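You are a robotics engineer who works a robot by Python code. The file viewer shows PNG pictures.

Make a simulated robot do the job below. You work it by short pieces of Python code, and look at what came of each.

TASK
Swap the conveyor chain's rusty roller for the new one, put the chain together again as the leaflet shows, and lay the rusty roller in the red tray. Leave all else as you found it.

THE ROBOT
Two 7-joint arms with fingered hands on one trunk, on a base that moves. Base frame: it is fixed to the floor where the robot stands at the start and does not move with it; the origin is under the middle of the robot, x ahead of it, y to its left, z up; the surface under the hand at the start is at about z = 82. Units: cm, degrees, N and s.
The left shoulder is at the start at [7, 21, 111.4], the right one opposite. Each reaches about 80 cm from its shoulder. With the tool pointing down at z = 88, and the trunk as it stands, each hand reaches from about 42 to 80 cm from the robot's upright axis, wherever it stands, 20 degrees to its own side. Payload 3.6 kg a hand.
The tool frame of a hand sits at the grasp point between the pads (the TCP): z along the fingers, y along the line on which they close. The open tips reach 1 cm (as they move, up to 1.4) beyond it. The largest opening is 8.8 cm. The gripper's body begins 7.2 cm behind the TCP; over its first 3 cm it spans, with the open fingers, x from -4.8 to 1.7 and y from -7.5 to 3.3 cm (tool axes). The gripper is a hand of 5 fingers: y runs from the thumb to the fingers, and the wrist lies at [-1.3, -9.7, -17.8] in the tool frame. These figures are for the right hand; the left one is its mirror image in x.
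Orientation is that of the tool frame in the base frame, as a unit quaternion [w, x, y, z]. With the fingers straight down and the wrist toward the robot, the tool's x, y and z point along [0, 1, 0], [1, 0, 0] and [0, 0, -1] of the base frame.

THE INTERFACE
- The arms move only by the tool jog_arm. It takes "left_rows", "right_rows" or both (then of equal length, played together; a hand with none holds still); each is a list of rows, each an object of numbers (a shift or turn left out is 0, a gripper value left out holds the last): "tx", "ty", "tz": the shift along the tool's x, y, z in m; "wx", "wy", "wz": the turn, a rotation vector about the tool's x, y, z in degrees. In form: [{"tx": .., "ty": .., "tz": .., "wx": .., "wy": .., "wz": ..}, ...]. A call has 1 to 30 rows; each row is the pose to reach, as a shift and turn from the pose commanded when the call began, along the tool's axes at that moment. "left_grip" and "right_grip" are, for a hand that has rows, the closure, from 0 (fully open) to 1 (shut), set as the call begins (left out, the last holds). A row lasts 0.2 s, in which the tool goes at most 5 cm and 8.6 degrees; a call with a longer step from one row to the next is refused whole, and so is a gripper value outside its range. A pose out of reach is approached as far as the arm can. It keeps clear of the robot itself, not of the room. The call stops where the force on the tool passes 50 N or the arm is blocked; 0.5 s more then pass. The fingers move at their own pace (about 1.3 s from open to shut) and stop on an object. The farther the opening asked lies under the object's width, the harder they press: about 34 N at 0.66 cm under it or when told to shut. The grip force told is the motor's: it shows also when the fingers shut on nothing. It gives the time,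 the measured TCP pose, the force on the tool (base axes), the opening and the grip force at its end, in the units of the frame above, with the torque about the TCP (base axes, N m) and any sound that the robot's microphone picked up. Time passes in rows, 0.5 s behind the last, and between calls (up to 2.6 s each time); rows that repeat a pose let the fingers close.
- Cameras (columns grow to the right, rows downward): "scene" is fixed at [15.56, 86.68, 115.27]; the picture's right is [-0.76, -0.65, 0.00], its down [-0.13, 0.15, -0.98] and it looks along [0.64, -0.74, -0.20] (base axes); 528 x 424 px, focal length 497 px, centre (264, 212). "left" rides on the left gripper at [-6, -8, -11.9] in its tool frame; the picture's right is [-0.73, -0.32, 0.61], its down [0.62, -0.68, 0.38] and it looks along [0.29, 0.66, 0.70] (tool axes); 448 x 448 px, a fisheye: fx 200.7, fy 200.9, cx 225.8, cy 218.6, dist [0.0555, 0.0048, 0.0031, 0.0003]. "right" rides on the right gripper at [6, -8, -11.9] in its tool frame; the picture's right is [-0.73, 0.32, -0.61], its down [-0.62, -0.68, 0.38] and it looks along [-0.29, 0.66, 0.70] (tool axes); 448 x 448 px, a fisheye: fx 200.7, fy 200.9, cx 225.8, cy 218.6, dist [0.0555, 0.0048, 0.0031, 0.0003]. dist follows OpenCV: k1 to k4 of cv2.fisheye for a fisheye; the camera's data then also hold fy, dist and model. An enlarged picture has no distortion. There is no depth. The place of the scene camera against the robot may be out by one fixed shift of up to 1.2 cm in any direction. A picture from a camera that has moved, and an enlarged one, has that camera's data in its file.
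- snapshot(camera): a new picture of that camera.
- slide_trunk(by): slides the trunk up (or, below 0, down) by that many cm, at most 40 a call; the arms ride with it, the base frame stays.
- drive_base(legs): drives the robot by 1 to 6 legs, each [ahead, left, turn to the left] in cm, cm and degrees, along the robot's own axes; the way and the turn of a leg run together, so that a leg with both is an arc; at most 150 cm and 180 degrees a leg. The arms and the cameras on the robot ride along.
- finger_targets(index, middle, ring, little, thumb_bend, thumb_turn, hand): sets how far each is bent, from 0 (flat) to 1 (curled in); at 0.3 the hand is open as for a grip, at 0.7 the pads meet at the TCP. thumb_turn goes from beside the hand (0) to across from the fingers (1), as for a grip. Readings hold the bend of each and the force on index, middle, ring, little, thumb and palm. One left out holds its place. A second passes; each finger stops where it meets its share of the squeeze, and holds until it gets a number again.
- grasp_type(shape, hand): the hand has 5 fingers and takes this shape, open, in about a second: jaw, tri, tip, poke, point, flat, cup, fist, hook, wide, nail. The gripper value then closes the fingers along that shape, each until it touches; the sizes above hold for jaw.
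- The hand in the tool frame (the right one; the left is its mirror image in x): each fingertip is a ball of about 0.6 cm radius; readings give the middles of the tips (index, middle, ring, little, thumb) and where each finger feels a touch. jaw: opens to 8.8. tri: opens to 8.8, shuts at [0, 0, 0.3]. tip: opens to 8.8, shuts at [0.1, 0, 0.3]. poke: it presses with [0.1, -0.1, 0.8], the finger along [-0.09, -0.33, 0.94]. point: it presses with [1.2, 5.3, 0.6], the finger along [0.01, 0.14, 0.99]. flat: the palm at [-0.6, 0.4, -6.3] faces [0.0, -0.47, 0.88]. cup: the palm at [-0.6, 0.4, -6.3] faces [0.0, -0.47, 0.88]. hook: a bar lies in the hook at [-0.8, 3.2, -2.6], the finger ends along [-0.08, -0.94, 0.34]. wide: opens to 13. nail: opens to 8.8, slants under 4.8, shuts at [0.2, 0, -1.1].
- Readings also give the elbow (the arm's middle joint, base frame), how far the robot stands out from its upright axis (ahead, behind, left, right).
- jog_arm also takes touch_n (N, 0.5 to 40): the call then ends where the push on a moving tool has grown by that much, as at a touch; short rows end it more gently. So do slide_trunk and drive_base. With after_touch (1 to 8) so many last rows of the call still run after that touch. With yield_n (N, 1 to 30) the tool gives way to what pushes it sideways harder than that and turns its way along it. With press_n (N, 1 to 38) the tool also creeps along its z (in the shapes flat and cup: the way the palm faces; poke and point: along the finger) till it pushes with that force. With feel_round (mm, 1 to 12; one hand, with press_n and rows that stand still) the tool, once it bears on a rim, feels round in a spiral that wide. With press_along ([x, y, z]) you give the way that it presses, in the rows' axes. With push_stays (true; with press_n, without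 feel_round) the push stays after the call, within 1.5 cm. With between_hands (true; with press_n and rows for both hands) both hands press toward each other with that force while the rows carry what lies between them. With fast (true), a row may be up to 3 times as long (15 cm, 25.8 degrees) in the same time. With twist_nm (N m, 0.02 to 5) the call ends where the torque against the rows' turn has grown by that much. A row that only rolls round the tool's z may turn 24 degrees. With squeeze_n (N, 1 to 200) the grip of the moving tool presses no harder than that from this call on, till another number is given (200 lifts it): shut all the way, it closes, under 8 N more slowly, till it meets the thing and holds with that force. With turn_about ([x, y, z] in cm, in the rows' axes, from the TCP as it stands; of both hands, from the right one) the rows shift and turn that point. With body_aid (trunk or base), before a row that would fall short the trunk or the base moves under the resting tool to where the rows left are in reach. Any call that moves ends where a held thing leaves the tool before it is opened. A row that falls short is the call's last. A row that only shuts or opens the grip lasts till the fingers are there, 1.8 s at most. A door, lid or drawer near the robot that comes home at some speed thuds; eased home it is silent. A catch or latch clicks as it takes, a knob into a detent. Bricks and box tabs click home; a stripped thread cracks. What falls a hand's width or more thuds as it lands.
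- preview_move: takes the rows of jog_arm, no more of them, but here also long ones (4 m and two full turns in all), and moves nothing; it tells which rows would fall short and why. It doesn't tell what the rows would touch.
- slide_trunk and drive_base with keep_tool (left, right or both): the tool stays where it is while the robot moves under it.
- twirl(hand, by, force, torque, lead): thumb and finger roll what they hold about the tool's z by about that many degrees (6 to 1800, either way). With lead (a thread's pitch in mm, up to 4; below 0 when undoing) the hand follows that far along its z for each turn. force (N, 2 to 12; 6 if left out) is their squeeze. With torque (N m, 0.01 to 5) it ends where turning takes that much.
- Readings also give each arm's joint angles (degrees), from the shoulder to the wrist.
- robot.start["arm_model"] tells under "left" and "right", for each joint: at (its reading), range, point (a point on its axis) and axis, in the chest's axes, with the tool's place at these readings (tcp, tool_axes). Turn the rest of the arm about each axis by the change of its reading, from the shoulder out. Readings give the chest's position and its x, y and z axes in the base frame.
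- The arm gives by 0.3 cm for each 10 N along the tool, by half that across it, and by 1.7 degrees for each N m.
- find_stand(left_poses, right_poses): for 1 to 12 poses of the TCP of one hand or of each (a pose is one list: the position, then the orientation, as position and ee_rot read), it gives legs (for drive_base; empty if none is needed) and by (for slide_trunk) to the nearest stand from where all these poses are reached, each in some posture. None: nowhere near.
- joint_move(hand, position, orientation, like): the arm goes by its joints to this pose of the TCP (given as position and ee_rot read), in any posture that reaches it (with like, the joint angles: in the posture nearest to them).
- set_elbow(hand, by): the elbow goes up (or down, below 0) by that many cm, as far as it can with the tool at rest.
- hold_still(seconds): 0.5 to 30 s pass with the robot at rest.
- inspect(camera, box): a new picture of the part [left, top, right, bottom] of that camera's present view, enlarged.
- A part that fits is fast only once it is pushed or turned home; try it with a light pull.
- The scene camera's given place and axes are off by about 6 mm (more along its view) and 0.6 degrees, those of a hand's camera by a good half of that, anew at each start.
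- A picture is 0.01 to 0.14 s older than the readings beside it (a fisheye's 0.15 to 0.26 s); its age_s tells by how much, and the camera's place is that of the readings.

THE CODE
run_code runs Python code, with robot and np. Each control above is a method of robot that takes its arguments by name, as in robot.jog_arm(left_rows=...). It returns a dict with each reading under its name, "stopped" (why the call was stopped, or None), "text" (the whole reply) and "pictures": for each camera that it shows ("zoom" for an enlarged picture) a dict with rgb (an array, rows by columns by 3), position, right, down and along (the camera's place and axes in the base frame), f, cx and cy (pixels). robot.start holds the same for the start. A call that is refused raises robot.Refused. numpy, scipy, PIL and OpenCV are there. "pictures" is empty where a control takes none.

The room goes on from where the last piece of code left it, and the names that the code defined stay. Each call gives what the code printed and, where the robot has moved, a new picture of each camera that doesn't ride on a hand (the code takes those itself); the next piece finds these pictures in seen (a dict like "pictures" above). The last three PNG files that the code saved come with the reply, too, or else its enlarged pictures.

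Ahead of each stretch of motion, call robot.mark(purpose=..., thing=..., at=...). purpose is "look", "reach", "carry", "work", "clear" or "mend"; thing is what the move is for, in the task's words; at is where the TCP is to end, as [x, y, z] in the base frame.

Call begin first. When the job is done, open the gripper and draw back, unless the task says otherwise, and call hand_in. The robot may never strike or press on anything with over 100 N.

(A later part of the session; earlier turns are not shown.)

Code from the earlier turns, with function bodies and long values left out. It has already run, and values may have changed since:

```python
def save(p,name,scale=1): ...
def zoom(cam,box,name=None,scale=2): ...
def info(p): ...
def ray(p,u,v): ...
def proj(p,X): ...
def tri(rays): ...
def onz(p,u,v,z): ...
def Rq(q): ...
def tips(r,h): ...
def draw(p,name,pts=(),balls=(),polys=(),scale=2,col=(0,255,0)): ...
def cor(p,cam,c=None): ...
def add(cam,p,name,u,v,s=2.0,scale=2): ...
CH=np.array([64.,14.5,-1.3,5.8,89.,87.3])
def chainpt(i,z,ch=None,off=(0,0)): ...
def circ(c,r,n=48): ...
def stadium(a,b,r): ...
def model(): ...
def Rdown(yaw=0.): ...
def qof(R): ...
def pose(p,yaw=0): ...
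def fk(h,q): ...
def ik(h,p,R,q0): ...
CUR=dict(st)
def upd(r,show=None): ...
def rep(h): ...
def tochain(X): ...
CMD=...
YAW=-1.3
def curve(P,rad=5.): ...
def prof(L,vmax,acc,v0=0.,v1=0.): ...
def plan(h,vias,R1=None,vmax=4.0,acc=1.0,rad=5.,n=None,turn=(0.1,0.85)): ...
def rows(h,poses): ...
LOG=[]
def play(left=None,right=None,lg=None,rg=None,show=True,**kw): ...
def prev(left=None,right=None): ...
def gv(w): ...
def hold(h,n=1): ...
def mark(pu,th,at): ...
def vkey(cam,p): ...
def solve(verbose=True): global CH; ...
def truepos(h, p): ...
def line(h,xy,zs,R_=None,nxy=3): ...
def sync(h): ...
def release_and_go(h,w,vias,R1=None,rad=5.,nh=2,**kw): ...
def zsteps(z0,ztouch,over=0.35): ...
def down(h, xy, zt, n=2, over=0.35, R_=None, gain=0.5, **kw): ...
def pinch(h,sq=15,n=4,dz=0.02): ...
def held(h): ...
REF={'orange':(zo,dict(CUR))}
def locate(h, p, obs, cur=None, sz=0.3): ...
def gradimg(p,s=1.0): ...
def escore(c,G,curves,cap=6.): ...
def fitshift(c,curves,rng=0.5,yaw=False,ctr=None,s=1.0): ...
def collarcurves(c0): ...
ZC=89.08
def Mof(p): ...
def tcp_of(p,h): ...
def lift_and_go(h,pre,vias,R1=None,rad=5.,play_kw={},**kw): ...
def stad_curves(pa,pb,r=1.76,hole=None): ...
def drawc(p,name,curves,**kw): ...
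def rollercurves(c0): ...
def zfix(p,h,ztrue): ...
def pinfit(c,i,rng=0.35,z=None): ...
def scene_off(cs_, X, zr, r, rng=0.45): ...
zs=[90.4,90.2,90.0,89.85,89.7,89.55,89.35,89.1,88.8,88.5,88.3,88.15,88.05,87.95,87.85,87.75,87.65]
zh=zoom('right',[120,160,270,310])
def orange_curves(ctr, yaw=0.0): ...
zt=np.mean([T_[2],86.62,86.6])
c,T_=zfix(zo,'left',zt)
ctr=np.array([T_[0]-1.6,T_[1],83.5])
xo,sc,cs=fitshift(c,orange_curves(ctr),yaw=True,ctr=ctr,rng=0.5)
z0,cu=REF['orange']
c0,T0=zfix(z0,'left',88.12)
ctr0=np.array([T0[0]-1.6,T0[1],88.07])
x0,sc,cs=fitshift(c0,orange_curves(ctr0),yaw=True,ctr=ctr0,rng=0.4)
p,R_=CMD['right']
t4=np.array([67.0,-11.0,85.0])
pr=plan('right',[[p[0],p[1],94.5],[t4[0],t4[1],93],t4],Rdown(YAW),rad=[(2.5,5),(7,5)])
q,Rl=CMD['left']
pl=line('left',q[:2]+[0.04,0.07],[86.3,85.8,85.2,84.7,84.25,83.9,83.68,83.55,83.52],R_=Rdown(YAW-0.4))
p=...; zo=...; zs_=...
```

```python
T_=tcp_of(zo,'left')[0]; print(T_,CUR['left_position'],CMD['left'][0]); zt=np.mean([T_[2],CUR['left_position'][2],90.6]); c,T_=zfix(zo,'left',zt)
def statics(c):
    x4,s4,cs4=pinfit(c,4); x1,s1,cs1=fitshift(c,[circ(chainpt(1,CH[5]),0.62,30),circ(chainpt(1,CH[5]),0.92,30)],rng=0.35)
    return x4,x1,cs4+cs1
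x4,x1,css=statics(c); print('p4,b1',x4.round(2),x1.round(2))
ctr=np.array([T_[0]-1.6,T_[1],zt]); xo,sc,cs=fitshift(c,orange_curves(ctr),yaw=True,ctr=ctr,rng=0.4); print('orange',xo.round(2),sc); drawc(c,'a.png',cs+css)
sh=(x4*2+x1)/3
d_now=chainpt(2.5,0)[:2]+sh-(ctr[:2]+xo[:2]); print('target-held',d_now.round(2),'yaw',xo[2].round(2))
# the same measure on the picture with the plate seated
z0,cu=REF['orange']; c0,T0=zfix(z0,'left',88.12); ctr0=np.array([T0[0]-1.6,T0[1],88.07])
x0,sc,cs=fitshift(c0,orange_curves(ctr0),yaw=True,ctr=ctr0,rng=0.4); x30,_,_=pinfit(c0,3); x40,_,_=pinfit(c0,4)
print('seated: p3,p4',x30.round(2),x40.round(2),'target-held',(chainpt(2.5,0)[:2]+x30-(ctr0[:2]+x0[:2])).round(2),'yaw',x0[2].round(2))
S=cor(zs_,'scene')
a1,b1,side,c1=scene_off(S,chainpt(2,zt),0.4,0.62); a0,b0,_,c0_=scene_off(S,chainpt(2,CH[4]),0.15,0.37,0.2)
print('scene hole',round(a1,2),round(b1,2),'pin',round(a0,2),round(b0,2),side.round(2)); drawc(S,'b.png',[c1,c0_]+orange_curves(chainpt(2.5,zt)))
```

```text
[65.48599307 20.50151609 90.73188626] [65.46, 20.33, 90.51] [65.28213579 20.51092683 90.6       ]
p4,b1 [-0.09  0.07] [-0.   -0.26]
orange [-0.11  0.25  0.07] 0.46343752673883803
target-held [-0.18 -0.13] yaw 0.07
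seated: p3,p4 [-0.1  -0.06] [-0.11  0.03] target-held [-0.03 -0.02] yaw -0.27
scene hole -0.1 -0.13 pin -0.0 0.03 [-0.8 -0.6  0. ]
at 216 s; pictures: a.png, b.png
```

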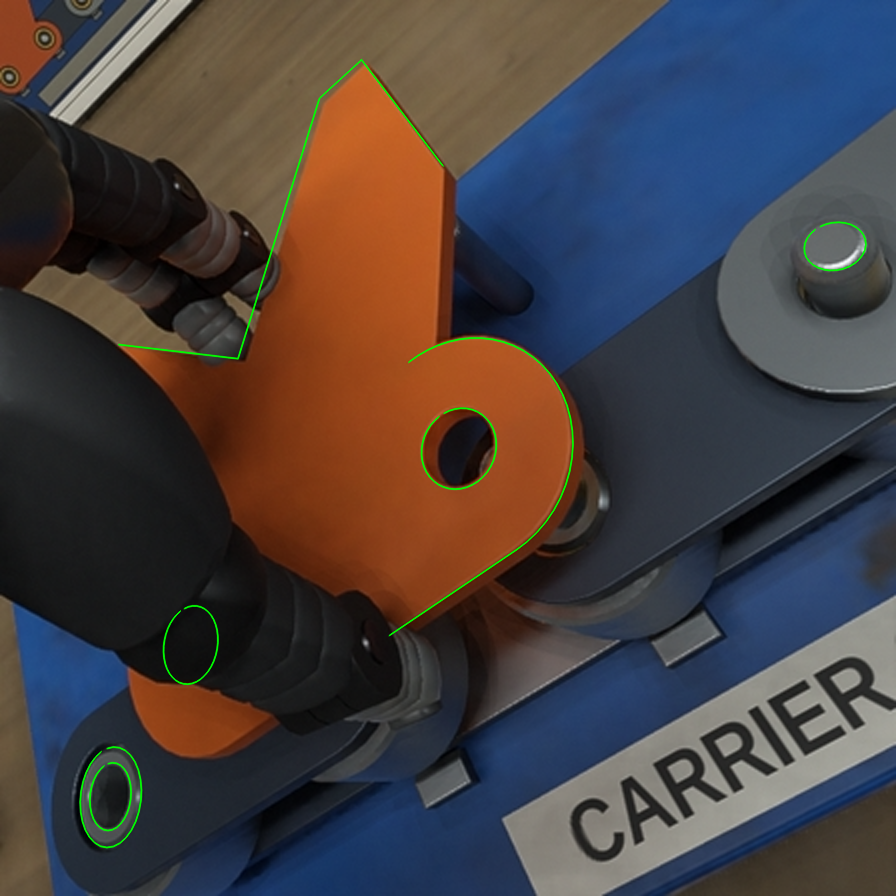

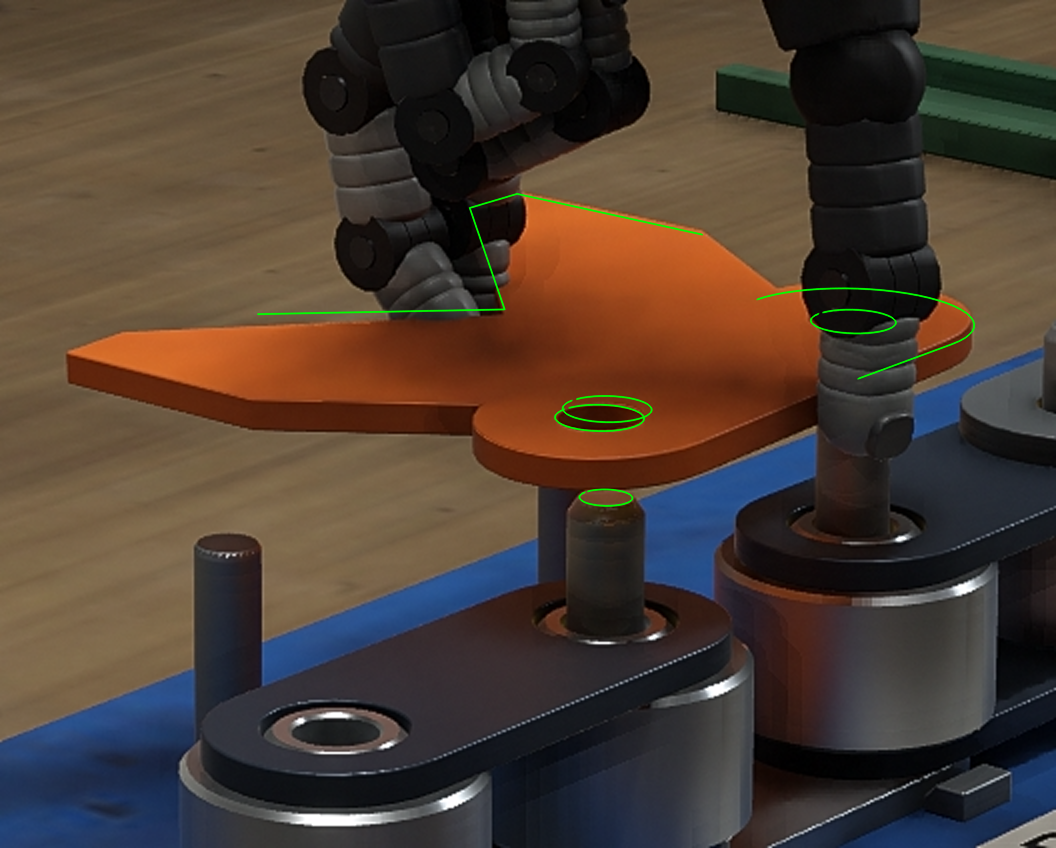

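```python
p,R_=CMD['left']
zs=[90.4,90.2,90.0,89.85,89.7,89.55,89.35,89.1,88.8,88.5,88.3,88.15,88.05,87.95,87.85,87.75,87.65,87.55]
r=play(left=line('left',p[:2]+[-0.09,-0.11],zs,nxy=2),touch_n=7)
zo=zoom('left',[170,160,340,330]); save(zo,'a.png',2)
zs_=zoom('scene',[245,235,333,306]); save(zs_,'b.png',2)
```

```text
STOPPED: stopped in row 18 (left hand): the force on the tool changed by as much as was asked; the commanded pose now lies on the row's line, as far along as the tool got
  resync left wanted [65.19 20.4  87.55]
t=220.6 left pos [65.24, 20.27, 88.04] rot [-0.08 -0.08 -1.13] F [-0.2, 0.8, 2.5] M [0.02, -0.04, -0.01] w 6.93 g 15.7 ff [8.4, 9.6, 0.0, 0.0, 12.4, 0.0]
   tips [[-0.7, 4.05, 0.4], [0.77, 3.37, 0.28], [2.1, -0.37, -5.55], [3.14, -0.44, -6.0], [0.08, -3.89, 0.31]] q [-54.6, 135.8, 36.2, 119.3, 53.6, -44.6, 90.2]
   meas-cmd [ 0.05 -0.13  0.  ]
at 221 s; pictures: scene, a.png, b.png
```

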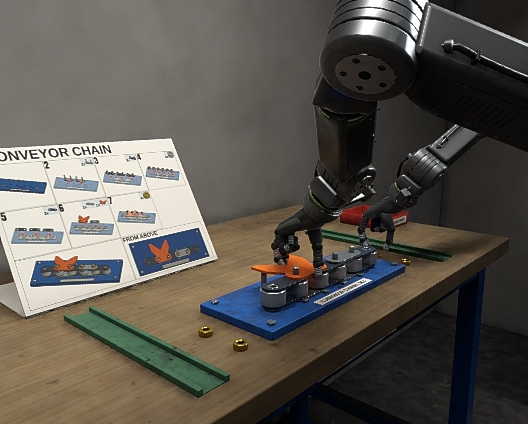

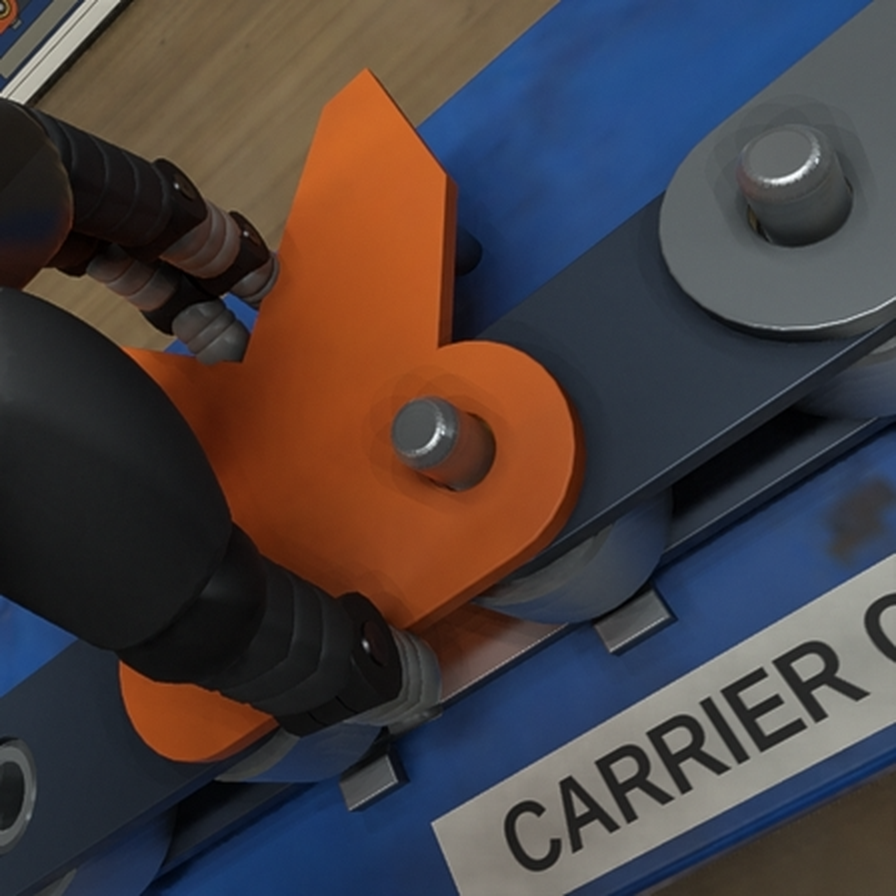

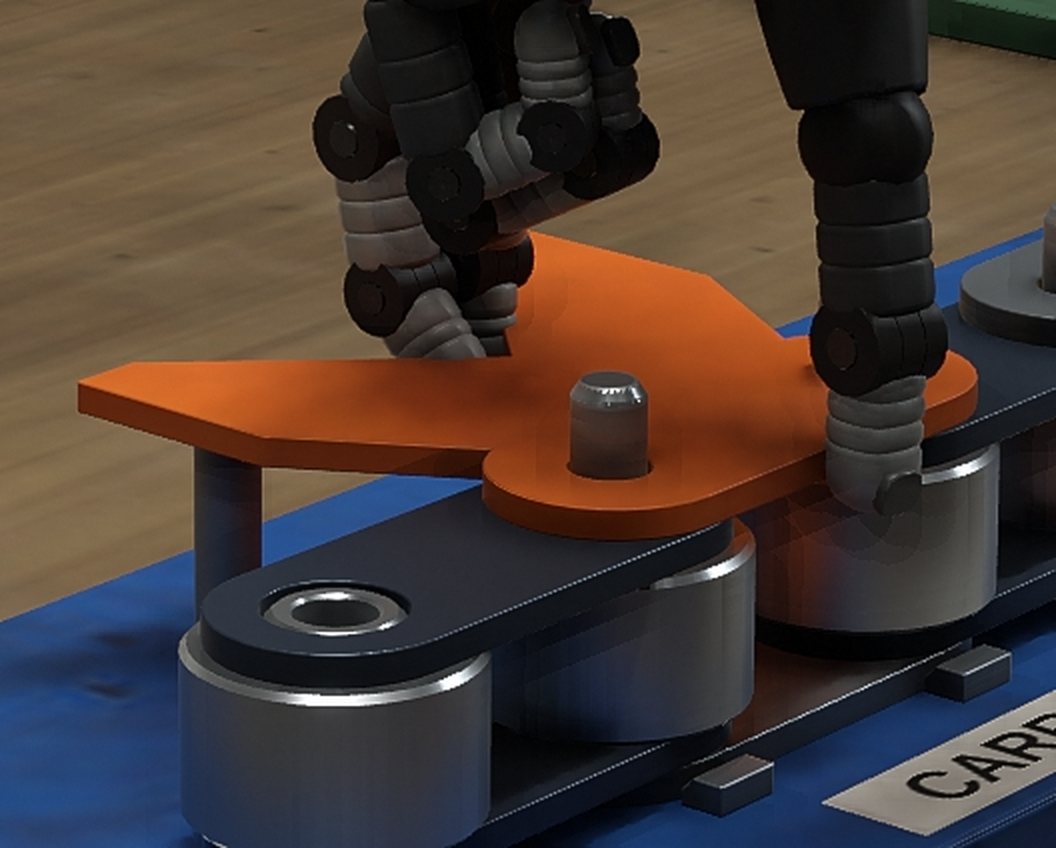

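```python
def collar_at(h,ztop,guess=None,name='a.png',zt=None):
    box=[205,195,295,285] if h=='left' else [153,195,243,285]
    z=zoom(h,box); T_=tcp_of(z,h)[0]
    zt=np.mean([T_[2],CUR[h+'_position'][2],CMD[h][0][2]]) if zt is None else zt
    c,T_=zfix(z,h,zt); g=T_[:2] if guess is None else np.array(guess[:2])
    if ztop<5: ztop=zt+ztop
    x,sc,cs=fitshift(c,collarcurves([g[0],g[1],ztop]),rng=0.6)
    if name: drawc(c,name,cs)
    print(h,'TCP',T_.round(2),'collar-TCP',(g+x-T_[:2]).round(2),'score',round(sc,2))
    return g+x-T_[:2],T_,c
d4,T4,c=collar_at('right',83.02)
CMD['left'][0]=np.array([65.22,20.36,88.05])
p,R_=CMD['left']
mark('clear','orange carrier plate',[p[0],p[1],92])
r=play(left=[(p,R_)]*3+[(p+[0,0,d],R_) for d in (0.6,2.0,3.6)],lg=0,show=False)
zs_=zoom('scene',[245,235,333,306]); save(zs_,'b.png',2)
```

```text
right TCP [ 67.19 -11.02  84.97] collar-TCP [-0.23  0.12] score 0.25
at 224 s; pictures: scene, a.png, b.png
```

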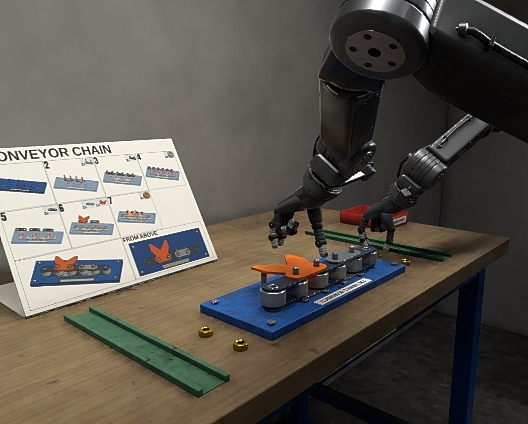

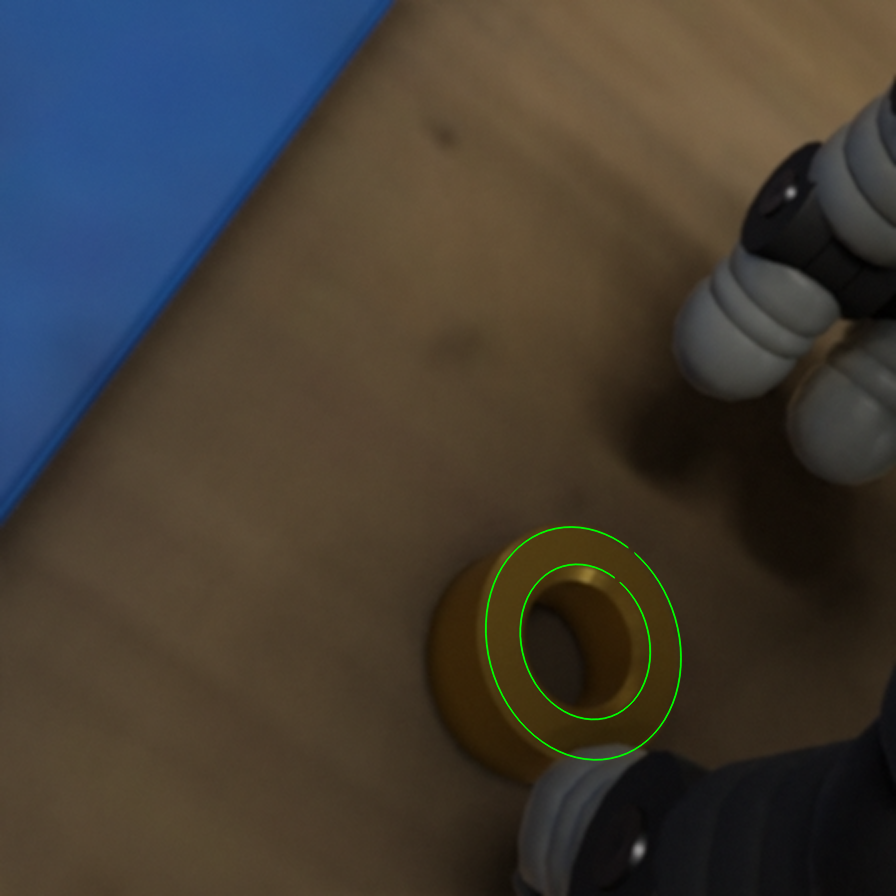

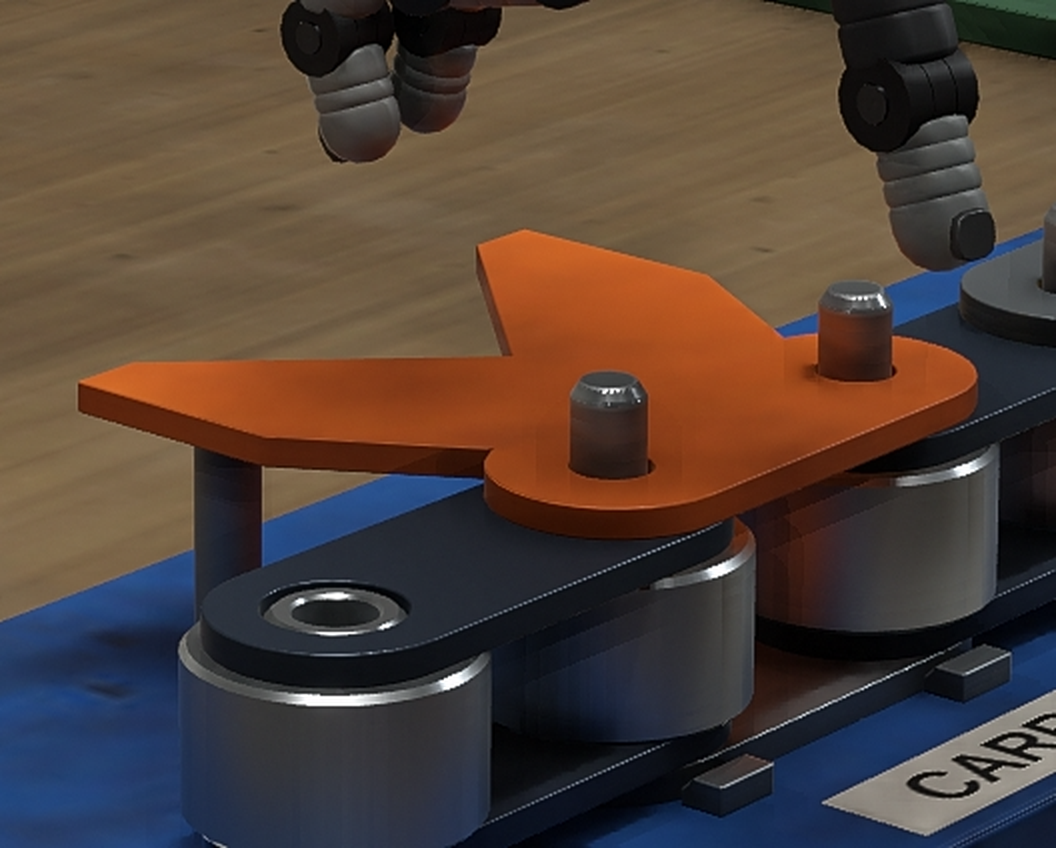

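```python
p=CMD['left'][0]; t3=np.array([67.45,40.55,85.0])
pl=plan('left',[[p[0],p[1],94.5],[t3[0],t3[1],93],t3],Rdown(YAW),rad=[(2.5,5),(7,5)])
q,Rr=CMD['right']; g=q[:2]+d4-[0.0,0.03]
mark('reach','brass collar of the chain',[g[0],g[1],83.0])
r=play(left=pl,right=line('right',g,[84.8,84.5,84.2,83.9,83.7,83.6]),lg=gv(3.5))
r=down('right',g,83.0,gain=0)
if r['stopped'] and CUR['right_position'][2]<83.3:
    r=pinch('right',16,dz=0.06)
    dh,T_,c=collar_at('right',0.0,name='b.png')
    ft=np.array(CUR['right_fingertips'])
    if held('right') and abs(ft[0,1]-ft[1,1])<0.45:
        p=CMD['right'][0]; t=chainpt(4,90.9,off=(0.0,0.0))
        mark('carry','brass collar of the chain',chainpt(4,89.05))
        r=lift_and_go('right',(0.3,1.0),[[p[0],p[1],93.5],[t[0],t[1],94.5],t],Rdown(YAW),rad=[(7,6),(5,3.4)])
        dh,T_,c=collar_at('right',0.0)
        zs_=zoom('scene',[300,222,370,278]); save(zs_,'c.png',2)
```

```text
t=226.8 left pos [67.46, 40.5, 84.85] rot [ 0.    0.   -1.13] F [0.4, -0.1, 0.0] M [-0.02, 0.01, -0.05] w 3.46 g 0.0 ff [0.0, 0.0, 0.0, 0.1, 0.1, 0.0]
   tips [[-0.74, 2.42, 0.3], [0.72, 2.33, 0.29], [2.14, -0.59, -4.6], [3.03, -0.71, -5.24], [0.02, -2.42, 0.19]] q [-50.0, 116.2, 21.7, 98.7, 75.4, -24.9, 42.1]
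   meas-cmd [ 0.01 -0.05 -0.15]
t=226.8 right pos [67.07, -10.89, 83.52] rot [ 0.    0.   -0.97] F [-1.3, 0.8, 0.0] M [0.0, 0.01, 0.0] w 3.6 g 0.0 ff [0.0, 0.1, 0.0, 0.1, 0.0, 0.1]
   tips [[0.68, 2.37, 0.28], [-0.77, 2.33, 0.26], [-2.09, -0.56, -4.58], [-3.12, -0.7, -5.15], [-0.02, -2.52, 0.2]] q [104.9, 32.6, -125.7, 110.6, 49.4, -57.4, 97.6]
   meas-cmd [ 0.3   0.02 -0.08]
STOPPED: stopped in row 6 (right hand): the force on the tool changed by as much as was asked; the commanded pose now lies on the row's line, as far along as the tool got
  resync right wanted [ 66.77 -10.91  82.6 ]
t=228.6 right pos [67.12, -10.94, 83.03] rot [ 0.    0.   -0.97] F [-0.2, 0.0, 0.1] M [0.01, 0.03, -0.03] w 3.63 g 0.0 ff [0.1, 0.0, 0.0, 0.0, 0.0, 0.0]
   tips [[0.87, 2.34, 0.25], [-0.77, 2.33, 0.26], [-2.09, -0.56, -4.58], [-3.12, -0.7, -5.15], [-0.02, -2.52, 0.2]] q [104.0, 32.4, -125.7, 110.2, 48.6, -57.3, 97.9]
   meas-cmd [0. 0. 0.]
t=230.8 right pos [67.11, -10.92, 83.06] rot [ 0.    0.   -0.97] F [-0.2, 0.8, 0.2] M [0.02, 0.0, 0.0] w 1.27 g 15.9 ff [6.3, 6.1, 0.0, 0.0, 12.8, 0.0]
   tips [[0.77, 0.86, 0.35], [-0.87, 1.22, 0.29], [-2.03, -0.68, -5.18], [-2.98, -0.63, -5.69], [0.05, -1.47, 0.23]] q [104.0, 32.4, -125.6, 110.2, 48.6, -57.3, 97.9]
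   meas-cmd [-0.01  0.02 -0.03]
right TCP [ 67.05 -10.98  83.11] collar-TCP [-0.16 -0.01] score 0.18
t=234.2 right pos [63.36, 12.01, 90.88] rot [-0.16  0.16 -0.97] F [0.2, 0.2, 0.5] M [0.03, -0.01, -0.01] w 1.32 g 16.2 ff [8.7, 6.1, 0.0, 0.1, 13.3, 0.0]
   tips [[0.57, 0.95, 0.27], [-0.81, 1.17, 0.15], [-2.13, -0.36, -5.46], [-3.09, -0.4, -5.89], [0.24, -1.52, 0.27]] q [103.5, -2.0, -107.3, 91.6, 65.4, -76.3, 101.1]
   meas-cmd [-0.12  0.03 -0.02]
right TCP [63.27 11.99 90.89] collar-TCP [-0.17 -0.09] score 0.17
at 234 s; pictures: scene, b.png, a.png, c.png
```

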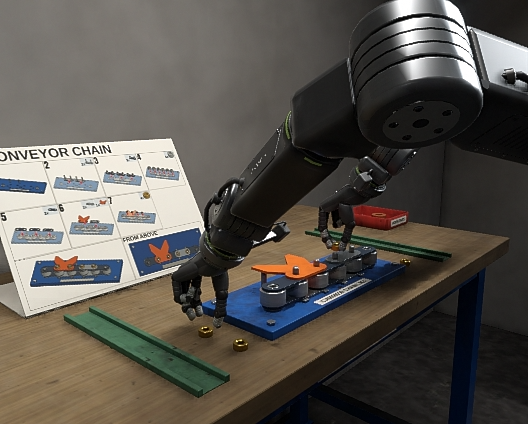

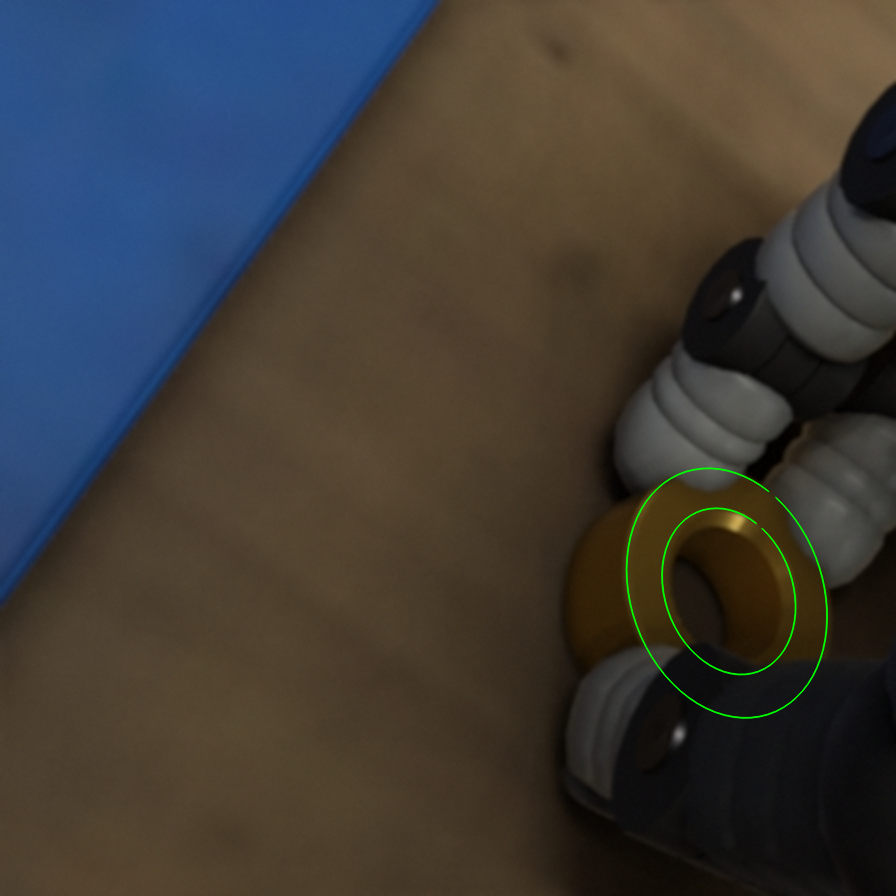

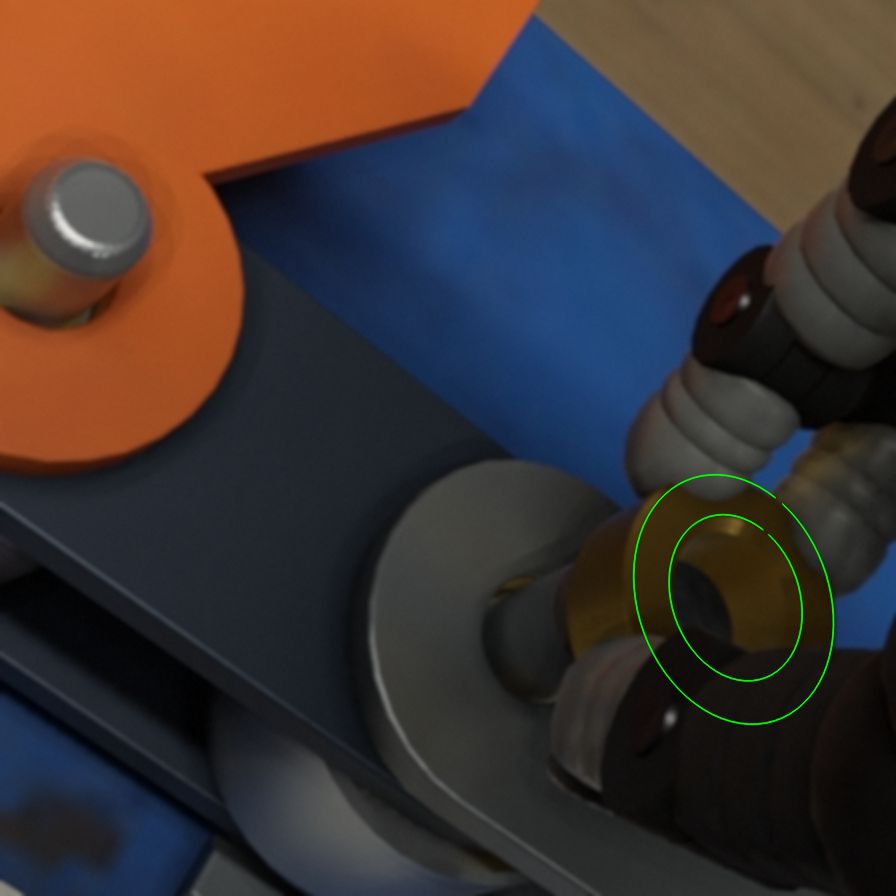

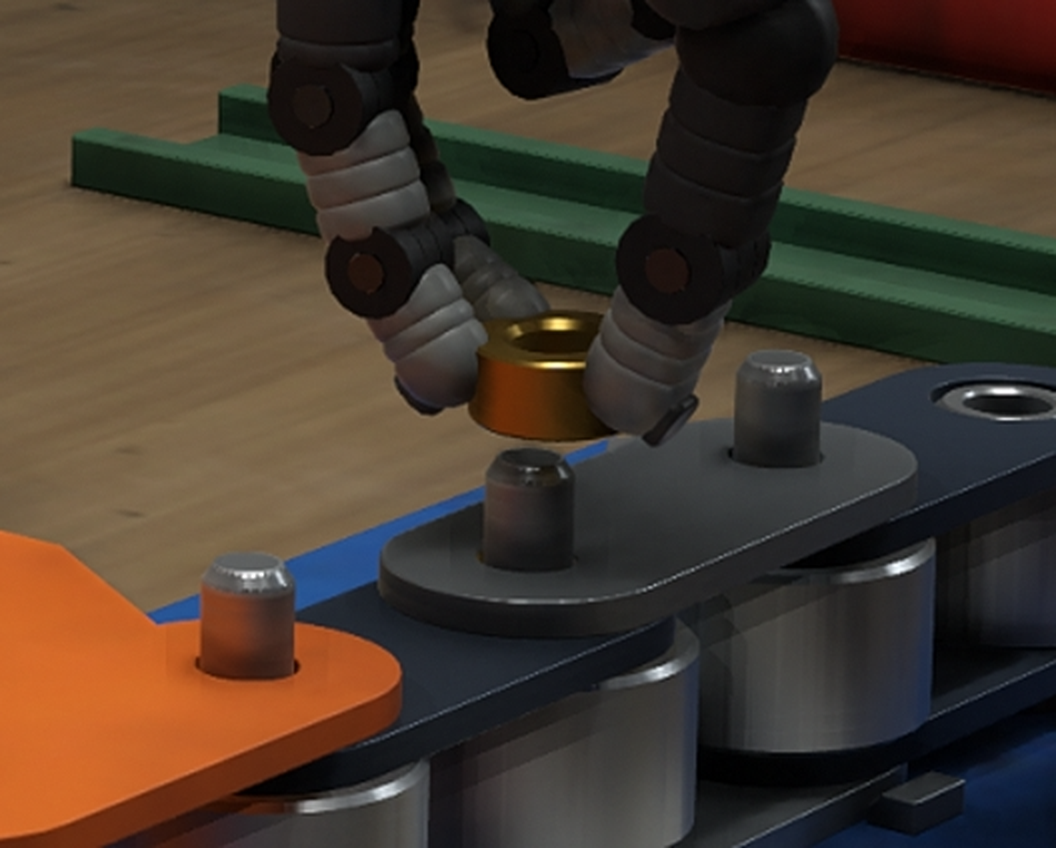

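```python
def end_arc(i,sgn,z=88.07,r=1.76):
    t=np.radians(np.linspace(0,180,40)); return np.array([chainpt(i,z,off=(r*np.cos(a),sgn*r*np.sin(a))) for a in t])
def silhouette(cs_,X,r,z0,z1,rng=0.6,sides=(-1,1)):
    G=gradimg(cs_,1.0); d=np.array(X)-cs_['position']; side=np.array([d[1],-d[0],0]); side/=np.linalg.norm(side)
    mk=lambda a:[np.linspace(np.array([X[0],X[1],z0])+(a+s*r)*side,np.array([X[0],X[1],z1])+(a+s*r)*side,14) for s in sides]
    best=max((escore(cs_,G,mk(a)),a) for a in np.arange(-rng,rng,0.01)); return best[1],side,mk(best[1])
def collar_vs_pin(h,i,c,T_,dh,zs_,ref):
    x,sc,cs=ref; pin=chainpt(i,0)[:2]+x[:2]; dhand=pin-(T_[:2]+dh)
    S=cor(zs_,'scene'); X=chainpt(i,T_[2])
    a0,side,l0=silhouette(S,chainpt(i,88.7),0.54,88.3,89.0,0.3)
    G=gradimg(S,1.0); t=np.radians(np.linspace(-80,45,30)); fw=np.array([side[1],-side[0],0])
    if fw@(S['position']-X)<0: fw=-fw
    mk=lambda a,b:[X+a*side+[0,0,b-1.0]+1.08*(np.sin(t)[:,None]*side+np.cos(t)[:,None]*fw),circ(X+a*side+[0,0,b],0.70,40)]
    _,a1,b1=max((escore(S,G,mk(a,b)),a,b) for a in np.arange(-0.6,0.6,0.015) for b in np.arange(-0.35,0.35,0.015))
    drawc(S,'b.png',l0+mk(a1,b1)); drawc(c,'a.png',cs+collarcurves([*(T_[:2]+dh),T_[2]]))
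    v=pin-c['position'][:2]; n=np.array([-v[1],v[0]])/np.linalg.norm(v)
    A=np.array([side[:2]/0.03,n/0.05,v/np.linalg.norm(v)/0.12]); b=np.array([(a0-a1)/0.03,n@dhand/0.05,v@dhand/np.linalg.norm(v)/0.12])
    d=np.linalg.lstsq(A,b,rcond=None)[0]
    print('hand says',dhand.round(2),'scene says',round(a0-a1,2),'along',side[:2].round(2),'dz',round(b1,2),'=> move',d.round(2)); return d
ref=fitshift(c,[end_arc(4,1),circ(chainpt(4,88.07),0.62,40)],rng=0.5); print(ref[0],ref[1])
d=collar_vs_pin('right',4,c,T_,dh,zs_,ref)
```

```text
[-0.24275604  0.19266907] 0.4289194774621289
hand says [0.15 0.28] scene says -0.28 along [-0.84 -0.54] dz -0.06 => move [0.15 0.28]
at 234 s; pictures: b.png, a.png
```

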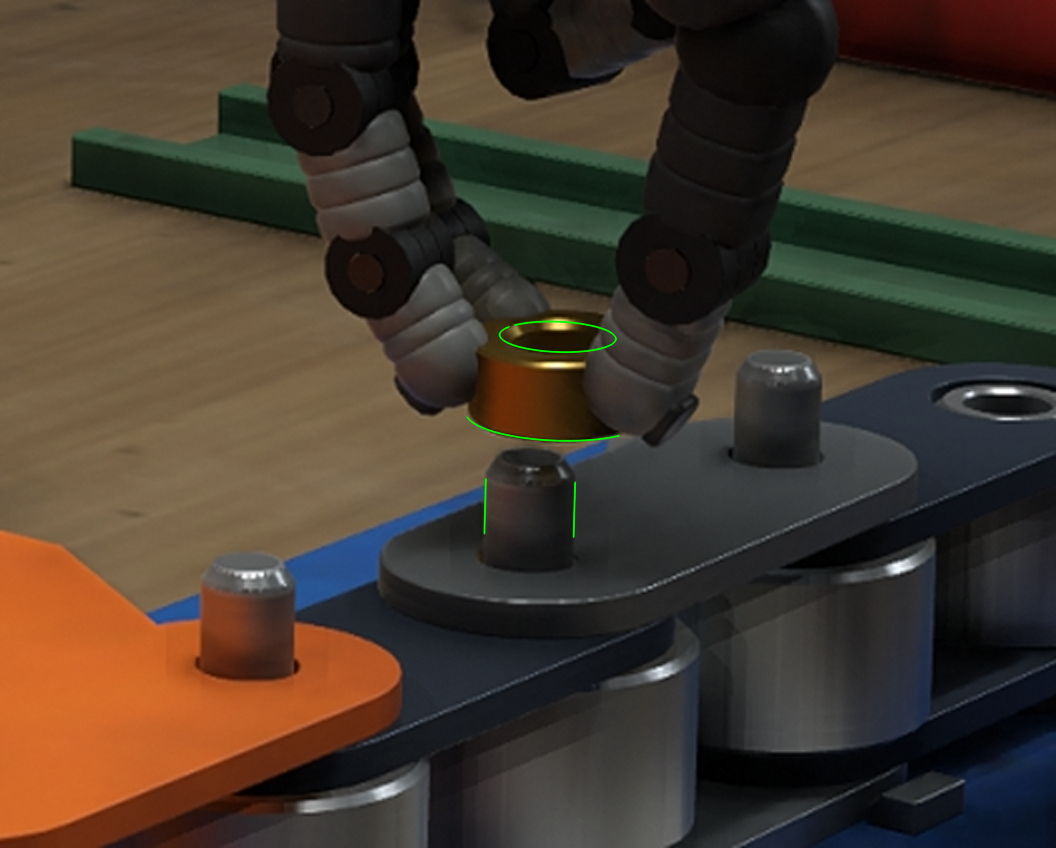

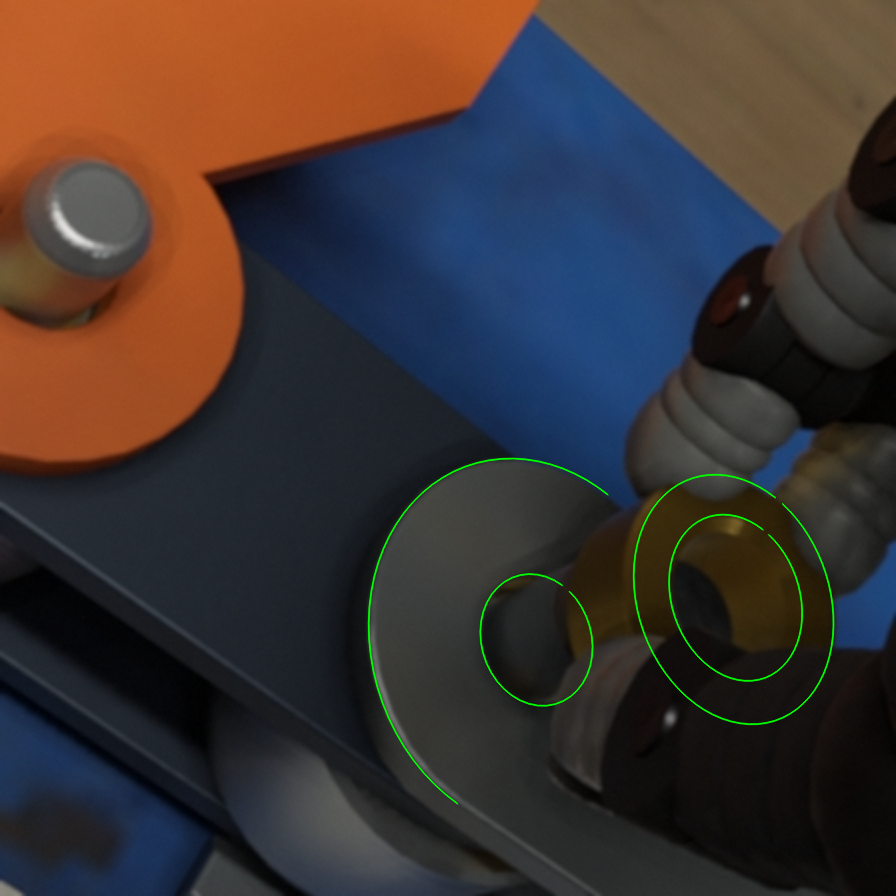

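```python
p,R_=CMD['right']
zs=[90.8,90.65,90.5,90.35,90.2,90.05,89.9,89.75,89.6,89.48,89.36,89.26,89.16,89.06,88.96,88.86,88.76]
r=play(right=line('right',p[:2]+d*[1.1,0.9],zs,nxy=2),touch_n=5)
print([l for l in r['text'].split('\n') if not l.startswith(('left','right'))])
zh=zoom('right',[153,195,243,285]); save(zh,'a.png',2)
zs_=zoom('scene',[300,222,370,278]); save(zs_,'b.png',2)
```

```text
STOPPED: stopped in row 17 (right hand): the force on the tool changed by as much as was asked; the commanded pose now lies on the row's line, as far along as the tool got
  resync right wanted [63.65 12.23 88.76]
t=238.4 right pos [63.49, 12.36, 89.0] rot [-0.16  0.16 -1.46] F [-0.6, -0.4, 1.1] M [-0.01, -0.03, -0.02] w 1.23 g 16.0 ff [7.8, 7.6, 0.0, 0.0, 14.7, 0.0]
   tips [[0.57, 0.95, 0.27], [-0.84, 1.24, 0.34], [-2.13, -0.36, -5.46], [-3.09, -0.4, -5.89], [-0.09, -1.5, 0.18]] q [97.0, -1.7, -103.0, 90.0, 59.6, -80.6, 99.1]
   meas-cmd [-0.16  0.13  0.  ]
['time: 238.4', 'trunk travel left (down, up): [-63.7, 30.3]', 'robot x, y, heading: [13.46, -0.12, -0.1]', 'stands out: [59.6, 26.7, 55.5, 26.7]', 'chest position: [13.58, 0.22, 110.14]', 'chest axes: [[1.0, 0.0, -0.0025], [0.0, 1.0, -0.0017], [0.0025, 0.0017, 1.0]]', 'heard: snap', "stopped in row 17 (right hand): the force on the tool changed by as much as was asked; the commanded pose now lies on the row's line, as far along as the tool got"]
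at 238 s; pictures: scene, a.png, b.png
```

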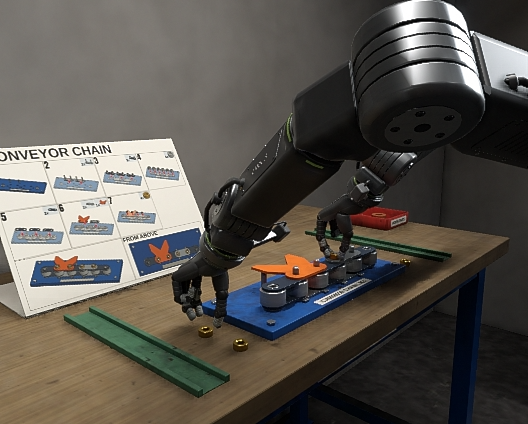

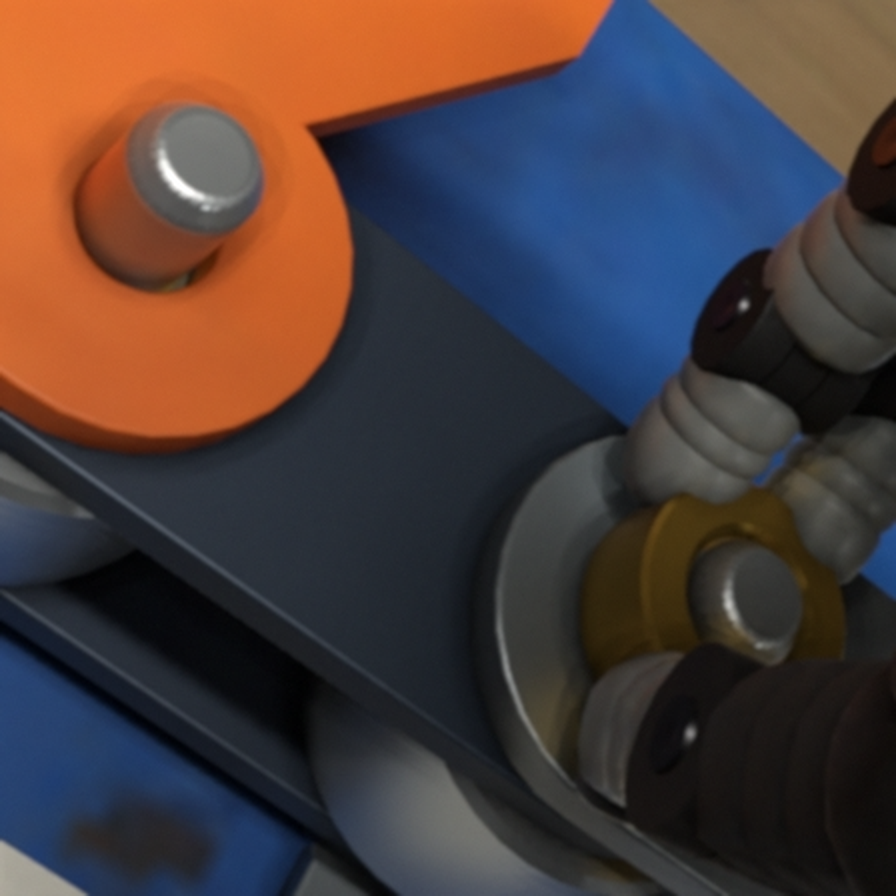

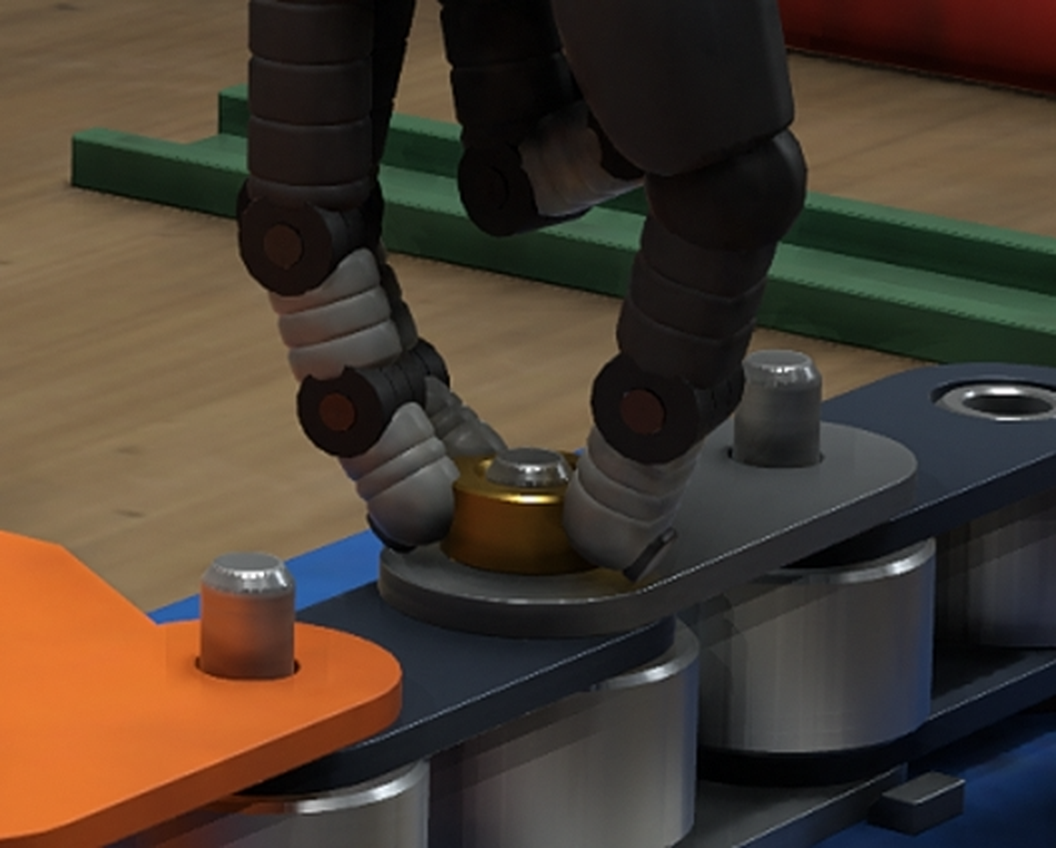

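```python
for t_ in LOG:
    for l in t_.split('\n'):
        if 'heard' in l: print(t_.split('\n')[0],l)
def upd(r,show=None):
    for k,v in r.items():
        if k not in('pictures','text'): CUR[k]=v
    if r.get('stopped'): print('STOPPED:',r['stopped'][:90])
    for ln in r['text'].split('\n'):
        if 'heard' in ln or 'mean' in ln: print('>>',ln)
    return r
rep('left')
def tug(h,dz=0.25):
    p,R_=CMD[h]; mark('work','brass collar of the chain',p+[0,0,dz])
    return play(**{h:[(p+[0,0,dz*u],R_) for u in (0.35,0.7,1,1,1)]})
r=tug('right')
zs_=zoom('scene',[300,222,370,278]); save(zs_,'b.png',2)
```

```text
time: 13.7 heard: pop
time: 29.1 heard: pop
time: 83.3 heard: pop
time: 98.9 heard: pop
time: 238.4 heard: snap
t=238.4 left pos [67.45, 40.5, 84.87] rot [ 0.    0.   -1.13] F [-0.3, -0.1, 0.8] M [0.0, 0.02, -0.02] w 3.46 g 0.1 ff [0.0, 0.0, 0.0, 0.1, 0.0, 0.1]
   tips [[-0.74, 2.42, 0.3], [0.72, 2.33, 0.29], [2.14, -0.59, -4.6], [3.03, -0.71, -5.24], [0.02, -2.42, 0.19]] q [-49.2, 116.2, 21.6, 98.9, 76.1, -25.5, 41.6]
>> left_mean force: [0.11, -0.09, -0.04]
>> right_mean force: [0.9, 0.2, -1.37]
t=239.5 right pos [63.44, 12.31, 89.16] rot [-0.16  0.16 -1.3 ] F [1.5, 0.2, -2.0] M [0.01, -0.01, 0.04] w 1.18 g 16.5 ff [8.9, 7.3, 0.0, 0.0, 13.1, 0.0]
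   tips [[0.57, 0.95, 0.27], [-0.84, 1.24, 0.34], [-2.13, -0.36, -5.46], [-3.09, -0.4, -5.89], [-0.09, -1.5, 0.18]] q [97.1, -1.5, -102.9, 90.5, 59.7, -80.7, 99.2]
   meas-cmd [-0.21  0.08 -0.09]
at 240 s; pictures: scene, b.png
```

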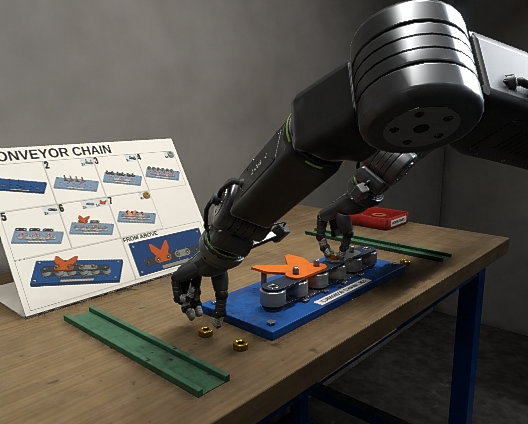

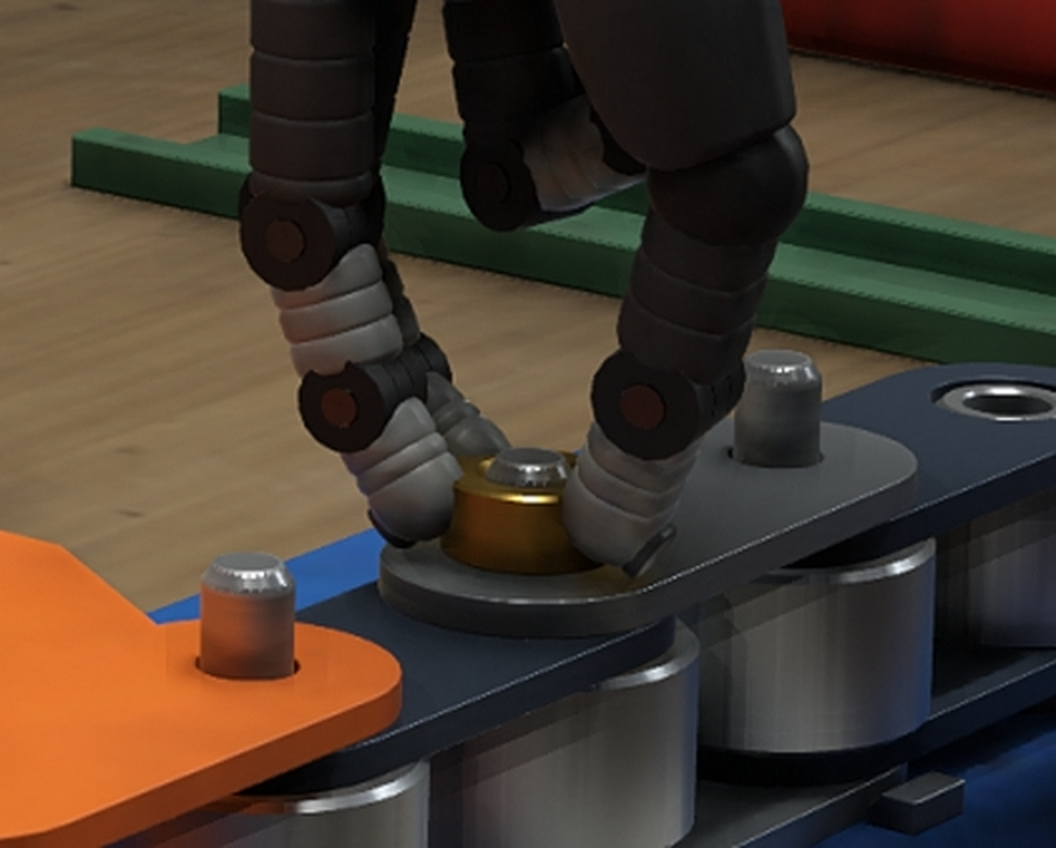

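```python
def fetch(h,park,i,off=(0,0),zh_=90.8):
    p=CMD[h][0]; t=np.array([park[0],park[1],84.8])
    mark('reach','brass collar of the chain',[t[0],t[1],83.0])
    r=release_and_go(h,3.5,[[p[0],p[1],94],[t[0],t[1],93],t],Rdown(YAW),rad=[(3.5,5),(6,6)])
    return pick(h,i,off,zh_)
def pick(h,i,off=(0,0),zh_=90.8):
    d_,T_,c=collar_at(h,83.02,name='c.png')
    if np.abs(d_).max()>0.55: print('far off'); return False
    g=CMD[h][0][:2]+d_-[0.03,0.0]
    r=down(h,g,82.98,gain=0)
    if not(r['stopped'] and CUR[h+'_position'][2]<83.3): return False
    r=pinch(h,14,dz=0.06)
    ft=np.array(CUR[h+'_fingertips'])
    if not(held(h) and abs(ft[0,1]-ft[1,1])<0.45): return False
    p=CMD[h][0]; t=chainpt(i,zh_,off=off)
    mark('carry','brass collar of the chain',chainpt(i,89.05))
    r=lift_and_go(h,(0.3,1.0),[[p[0],p[1],93.5],[t[0],t[1],94.5],t],Rdown(YAW),rad=[(7,6),(5,3.4)])
    return True
CMD['right'][0]=np.array([63.5,12.28,89.18])
ok=fetch('right',(60.05,-10.95),5,off=(0.05,0.15))
if ok:
    dh,T_,c=collar_at('right',0.0)
    zs_=zoom('scene',[315,215,385,271])
    ref=fitshift(c,[circ(chainpt(5,88.07),0.62,40),np.linspace(chainpt(5,88.07,off=(-1.76,0.6)),chainpt(5,88.07,off=(-1.76,4)),20),np.linspace(chainpt(5,88.07,off=(1.76,0.6)),chainpt(5,88.07,off=(1.76,4)),20),circ(chainpt(4,CH[4]),0.37,30),circ(chainpt(4,ZC),0.7,30)],rng=0.5); print(ref[0],ref[1])
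    d=collar_vs_pin('right',5,c,T_,dh,zs_,ref)
```

```text
t=244.0 right pos [60.14, -11.14, 84.97] rot [-0.16  0.16 -1.3 ] F [-0.6, 1.1, -0.8] M [0.0, -0.02, 0.03] w 3.47 g 0.0 ff [0.0, 0.0, 0.0, 0.1, 0.0, 0.1]
   tips [[0.79, 2.39, 0.34], [-0.81, 2.38, 0.34], [-2.13, -0.62, -4.64], [-3.01, -0.71, -5.2], [0.02, -2.52, 0.33]] q [107.7, 37.0, -125.0, 126.8, 46.4, -66.9, 105.4]
   meas-cmd [ 0.09 -0.19  0.17]
right TCP [ 60.09 -11.07  84.92] collar-TCP [-0.34  0.62] score 0.29
far off
at 244 s; pictures: scene, c.png
```

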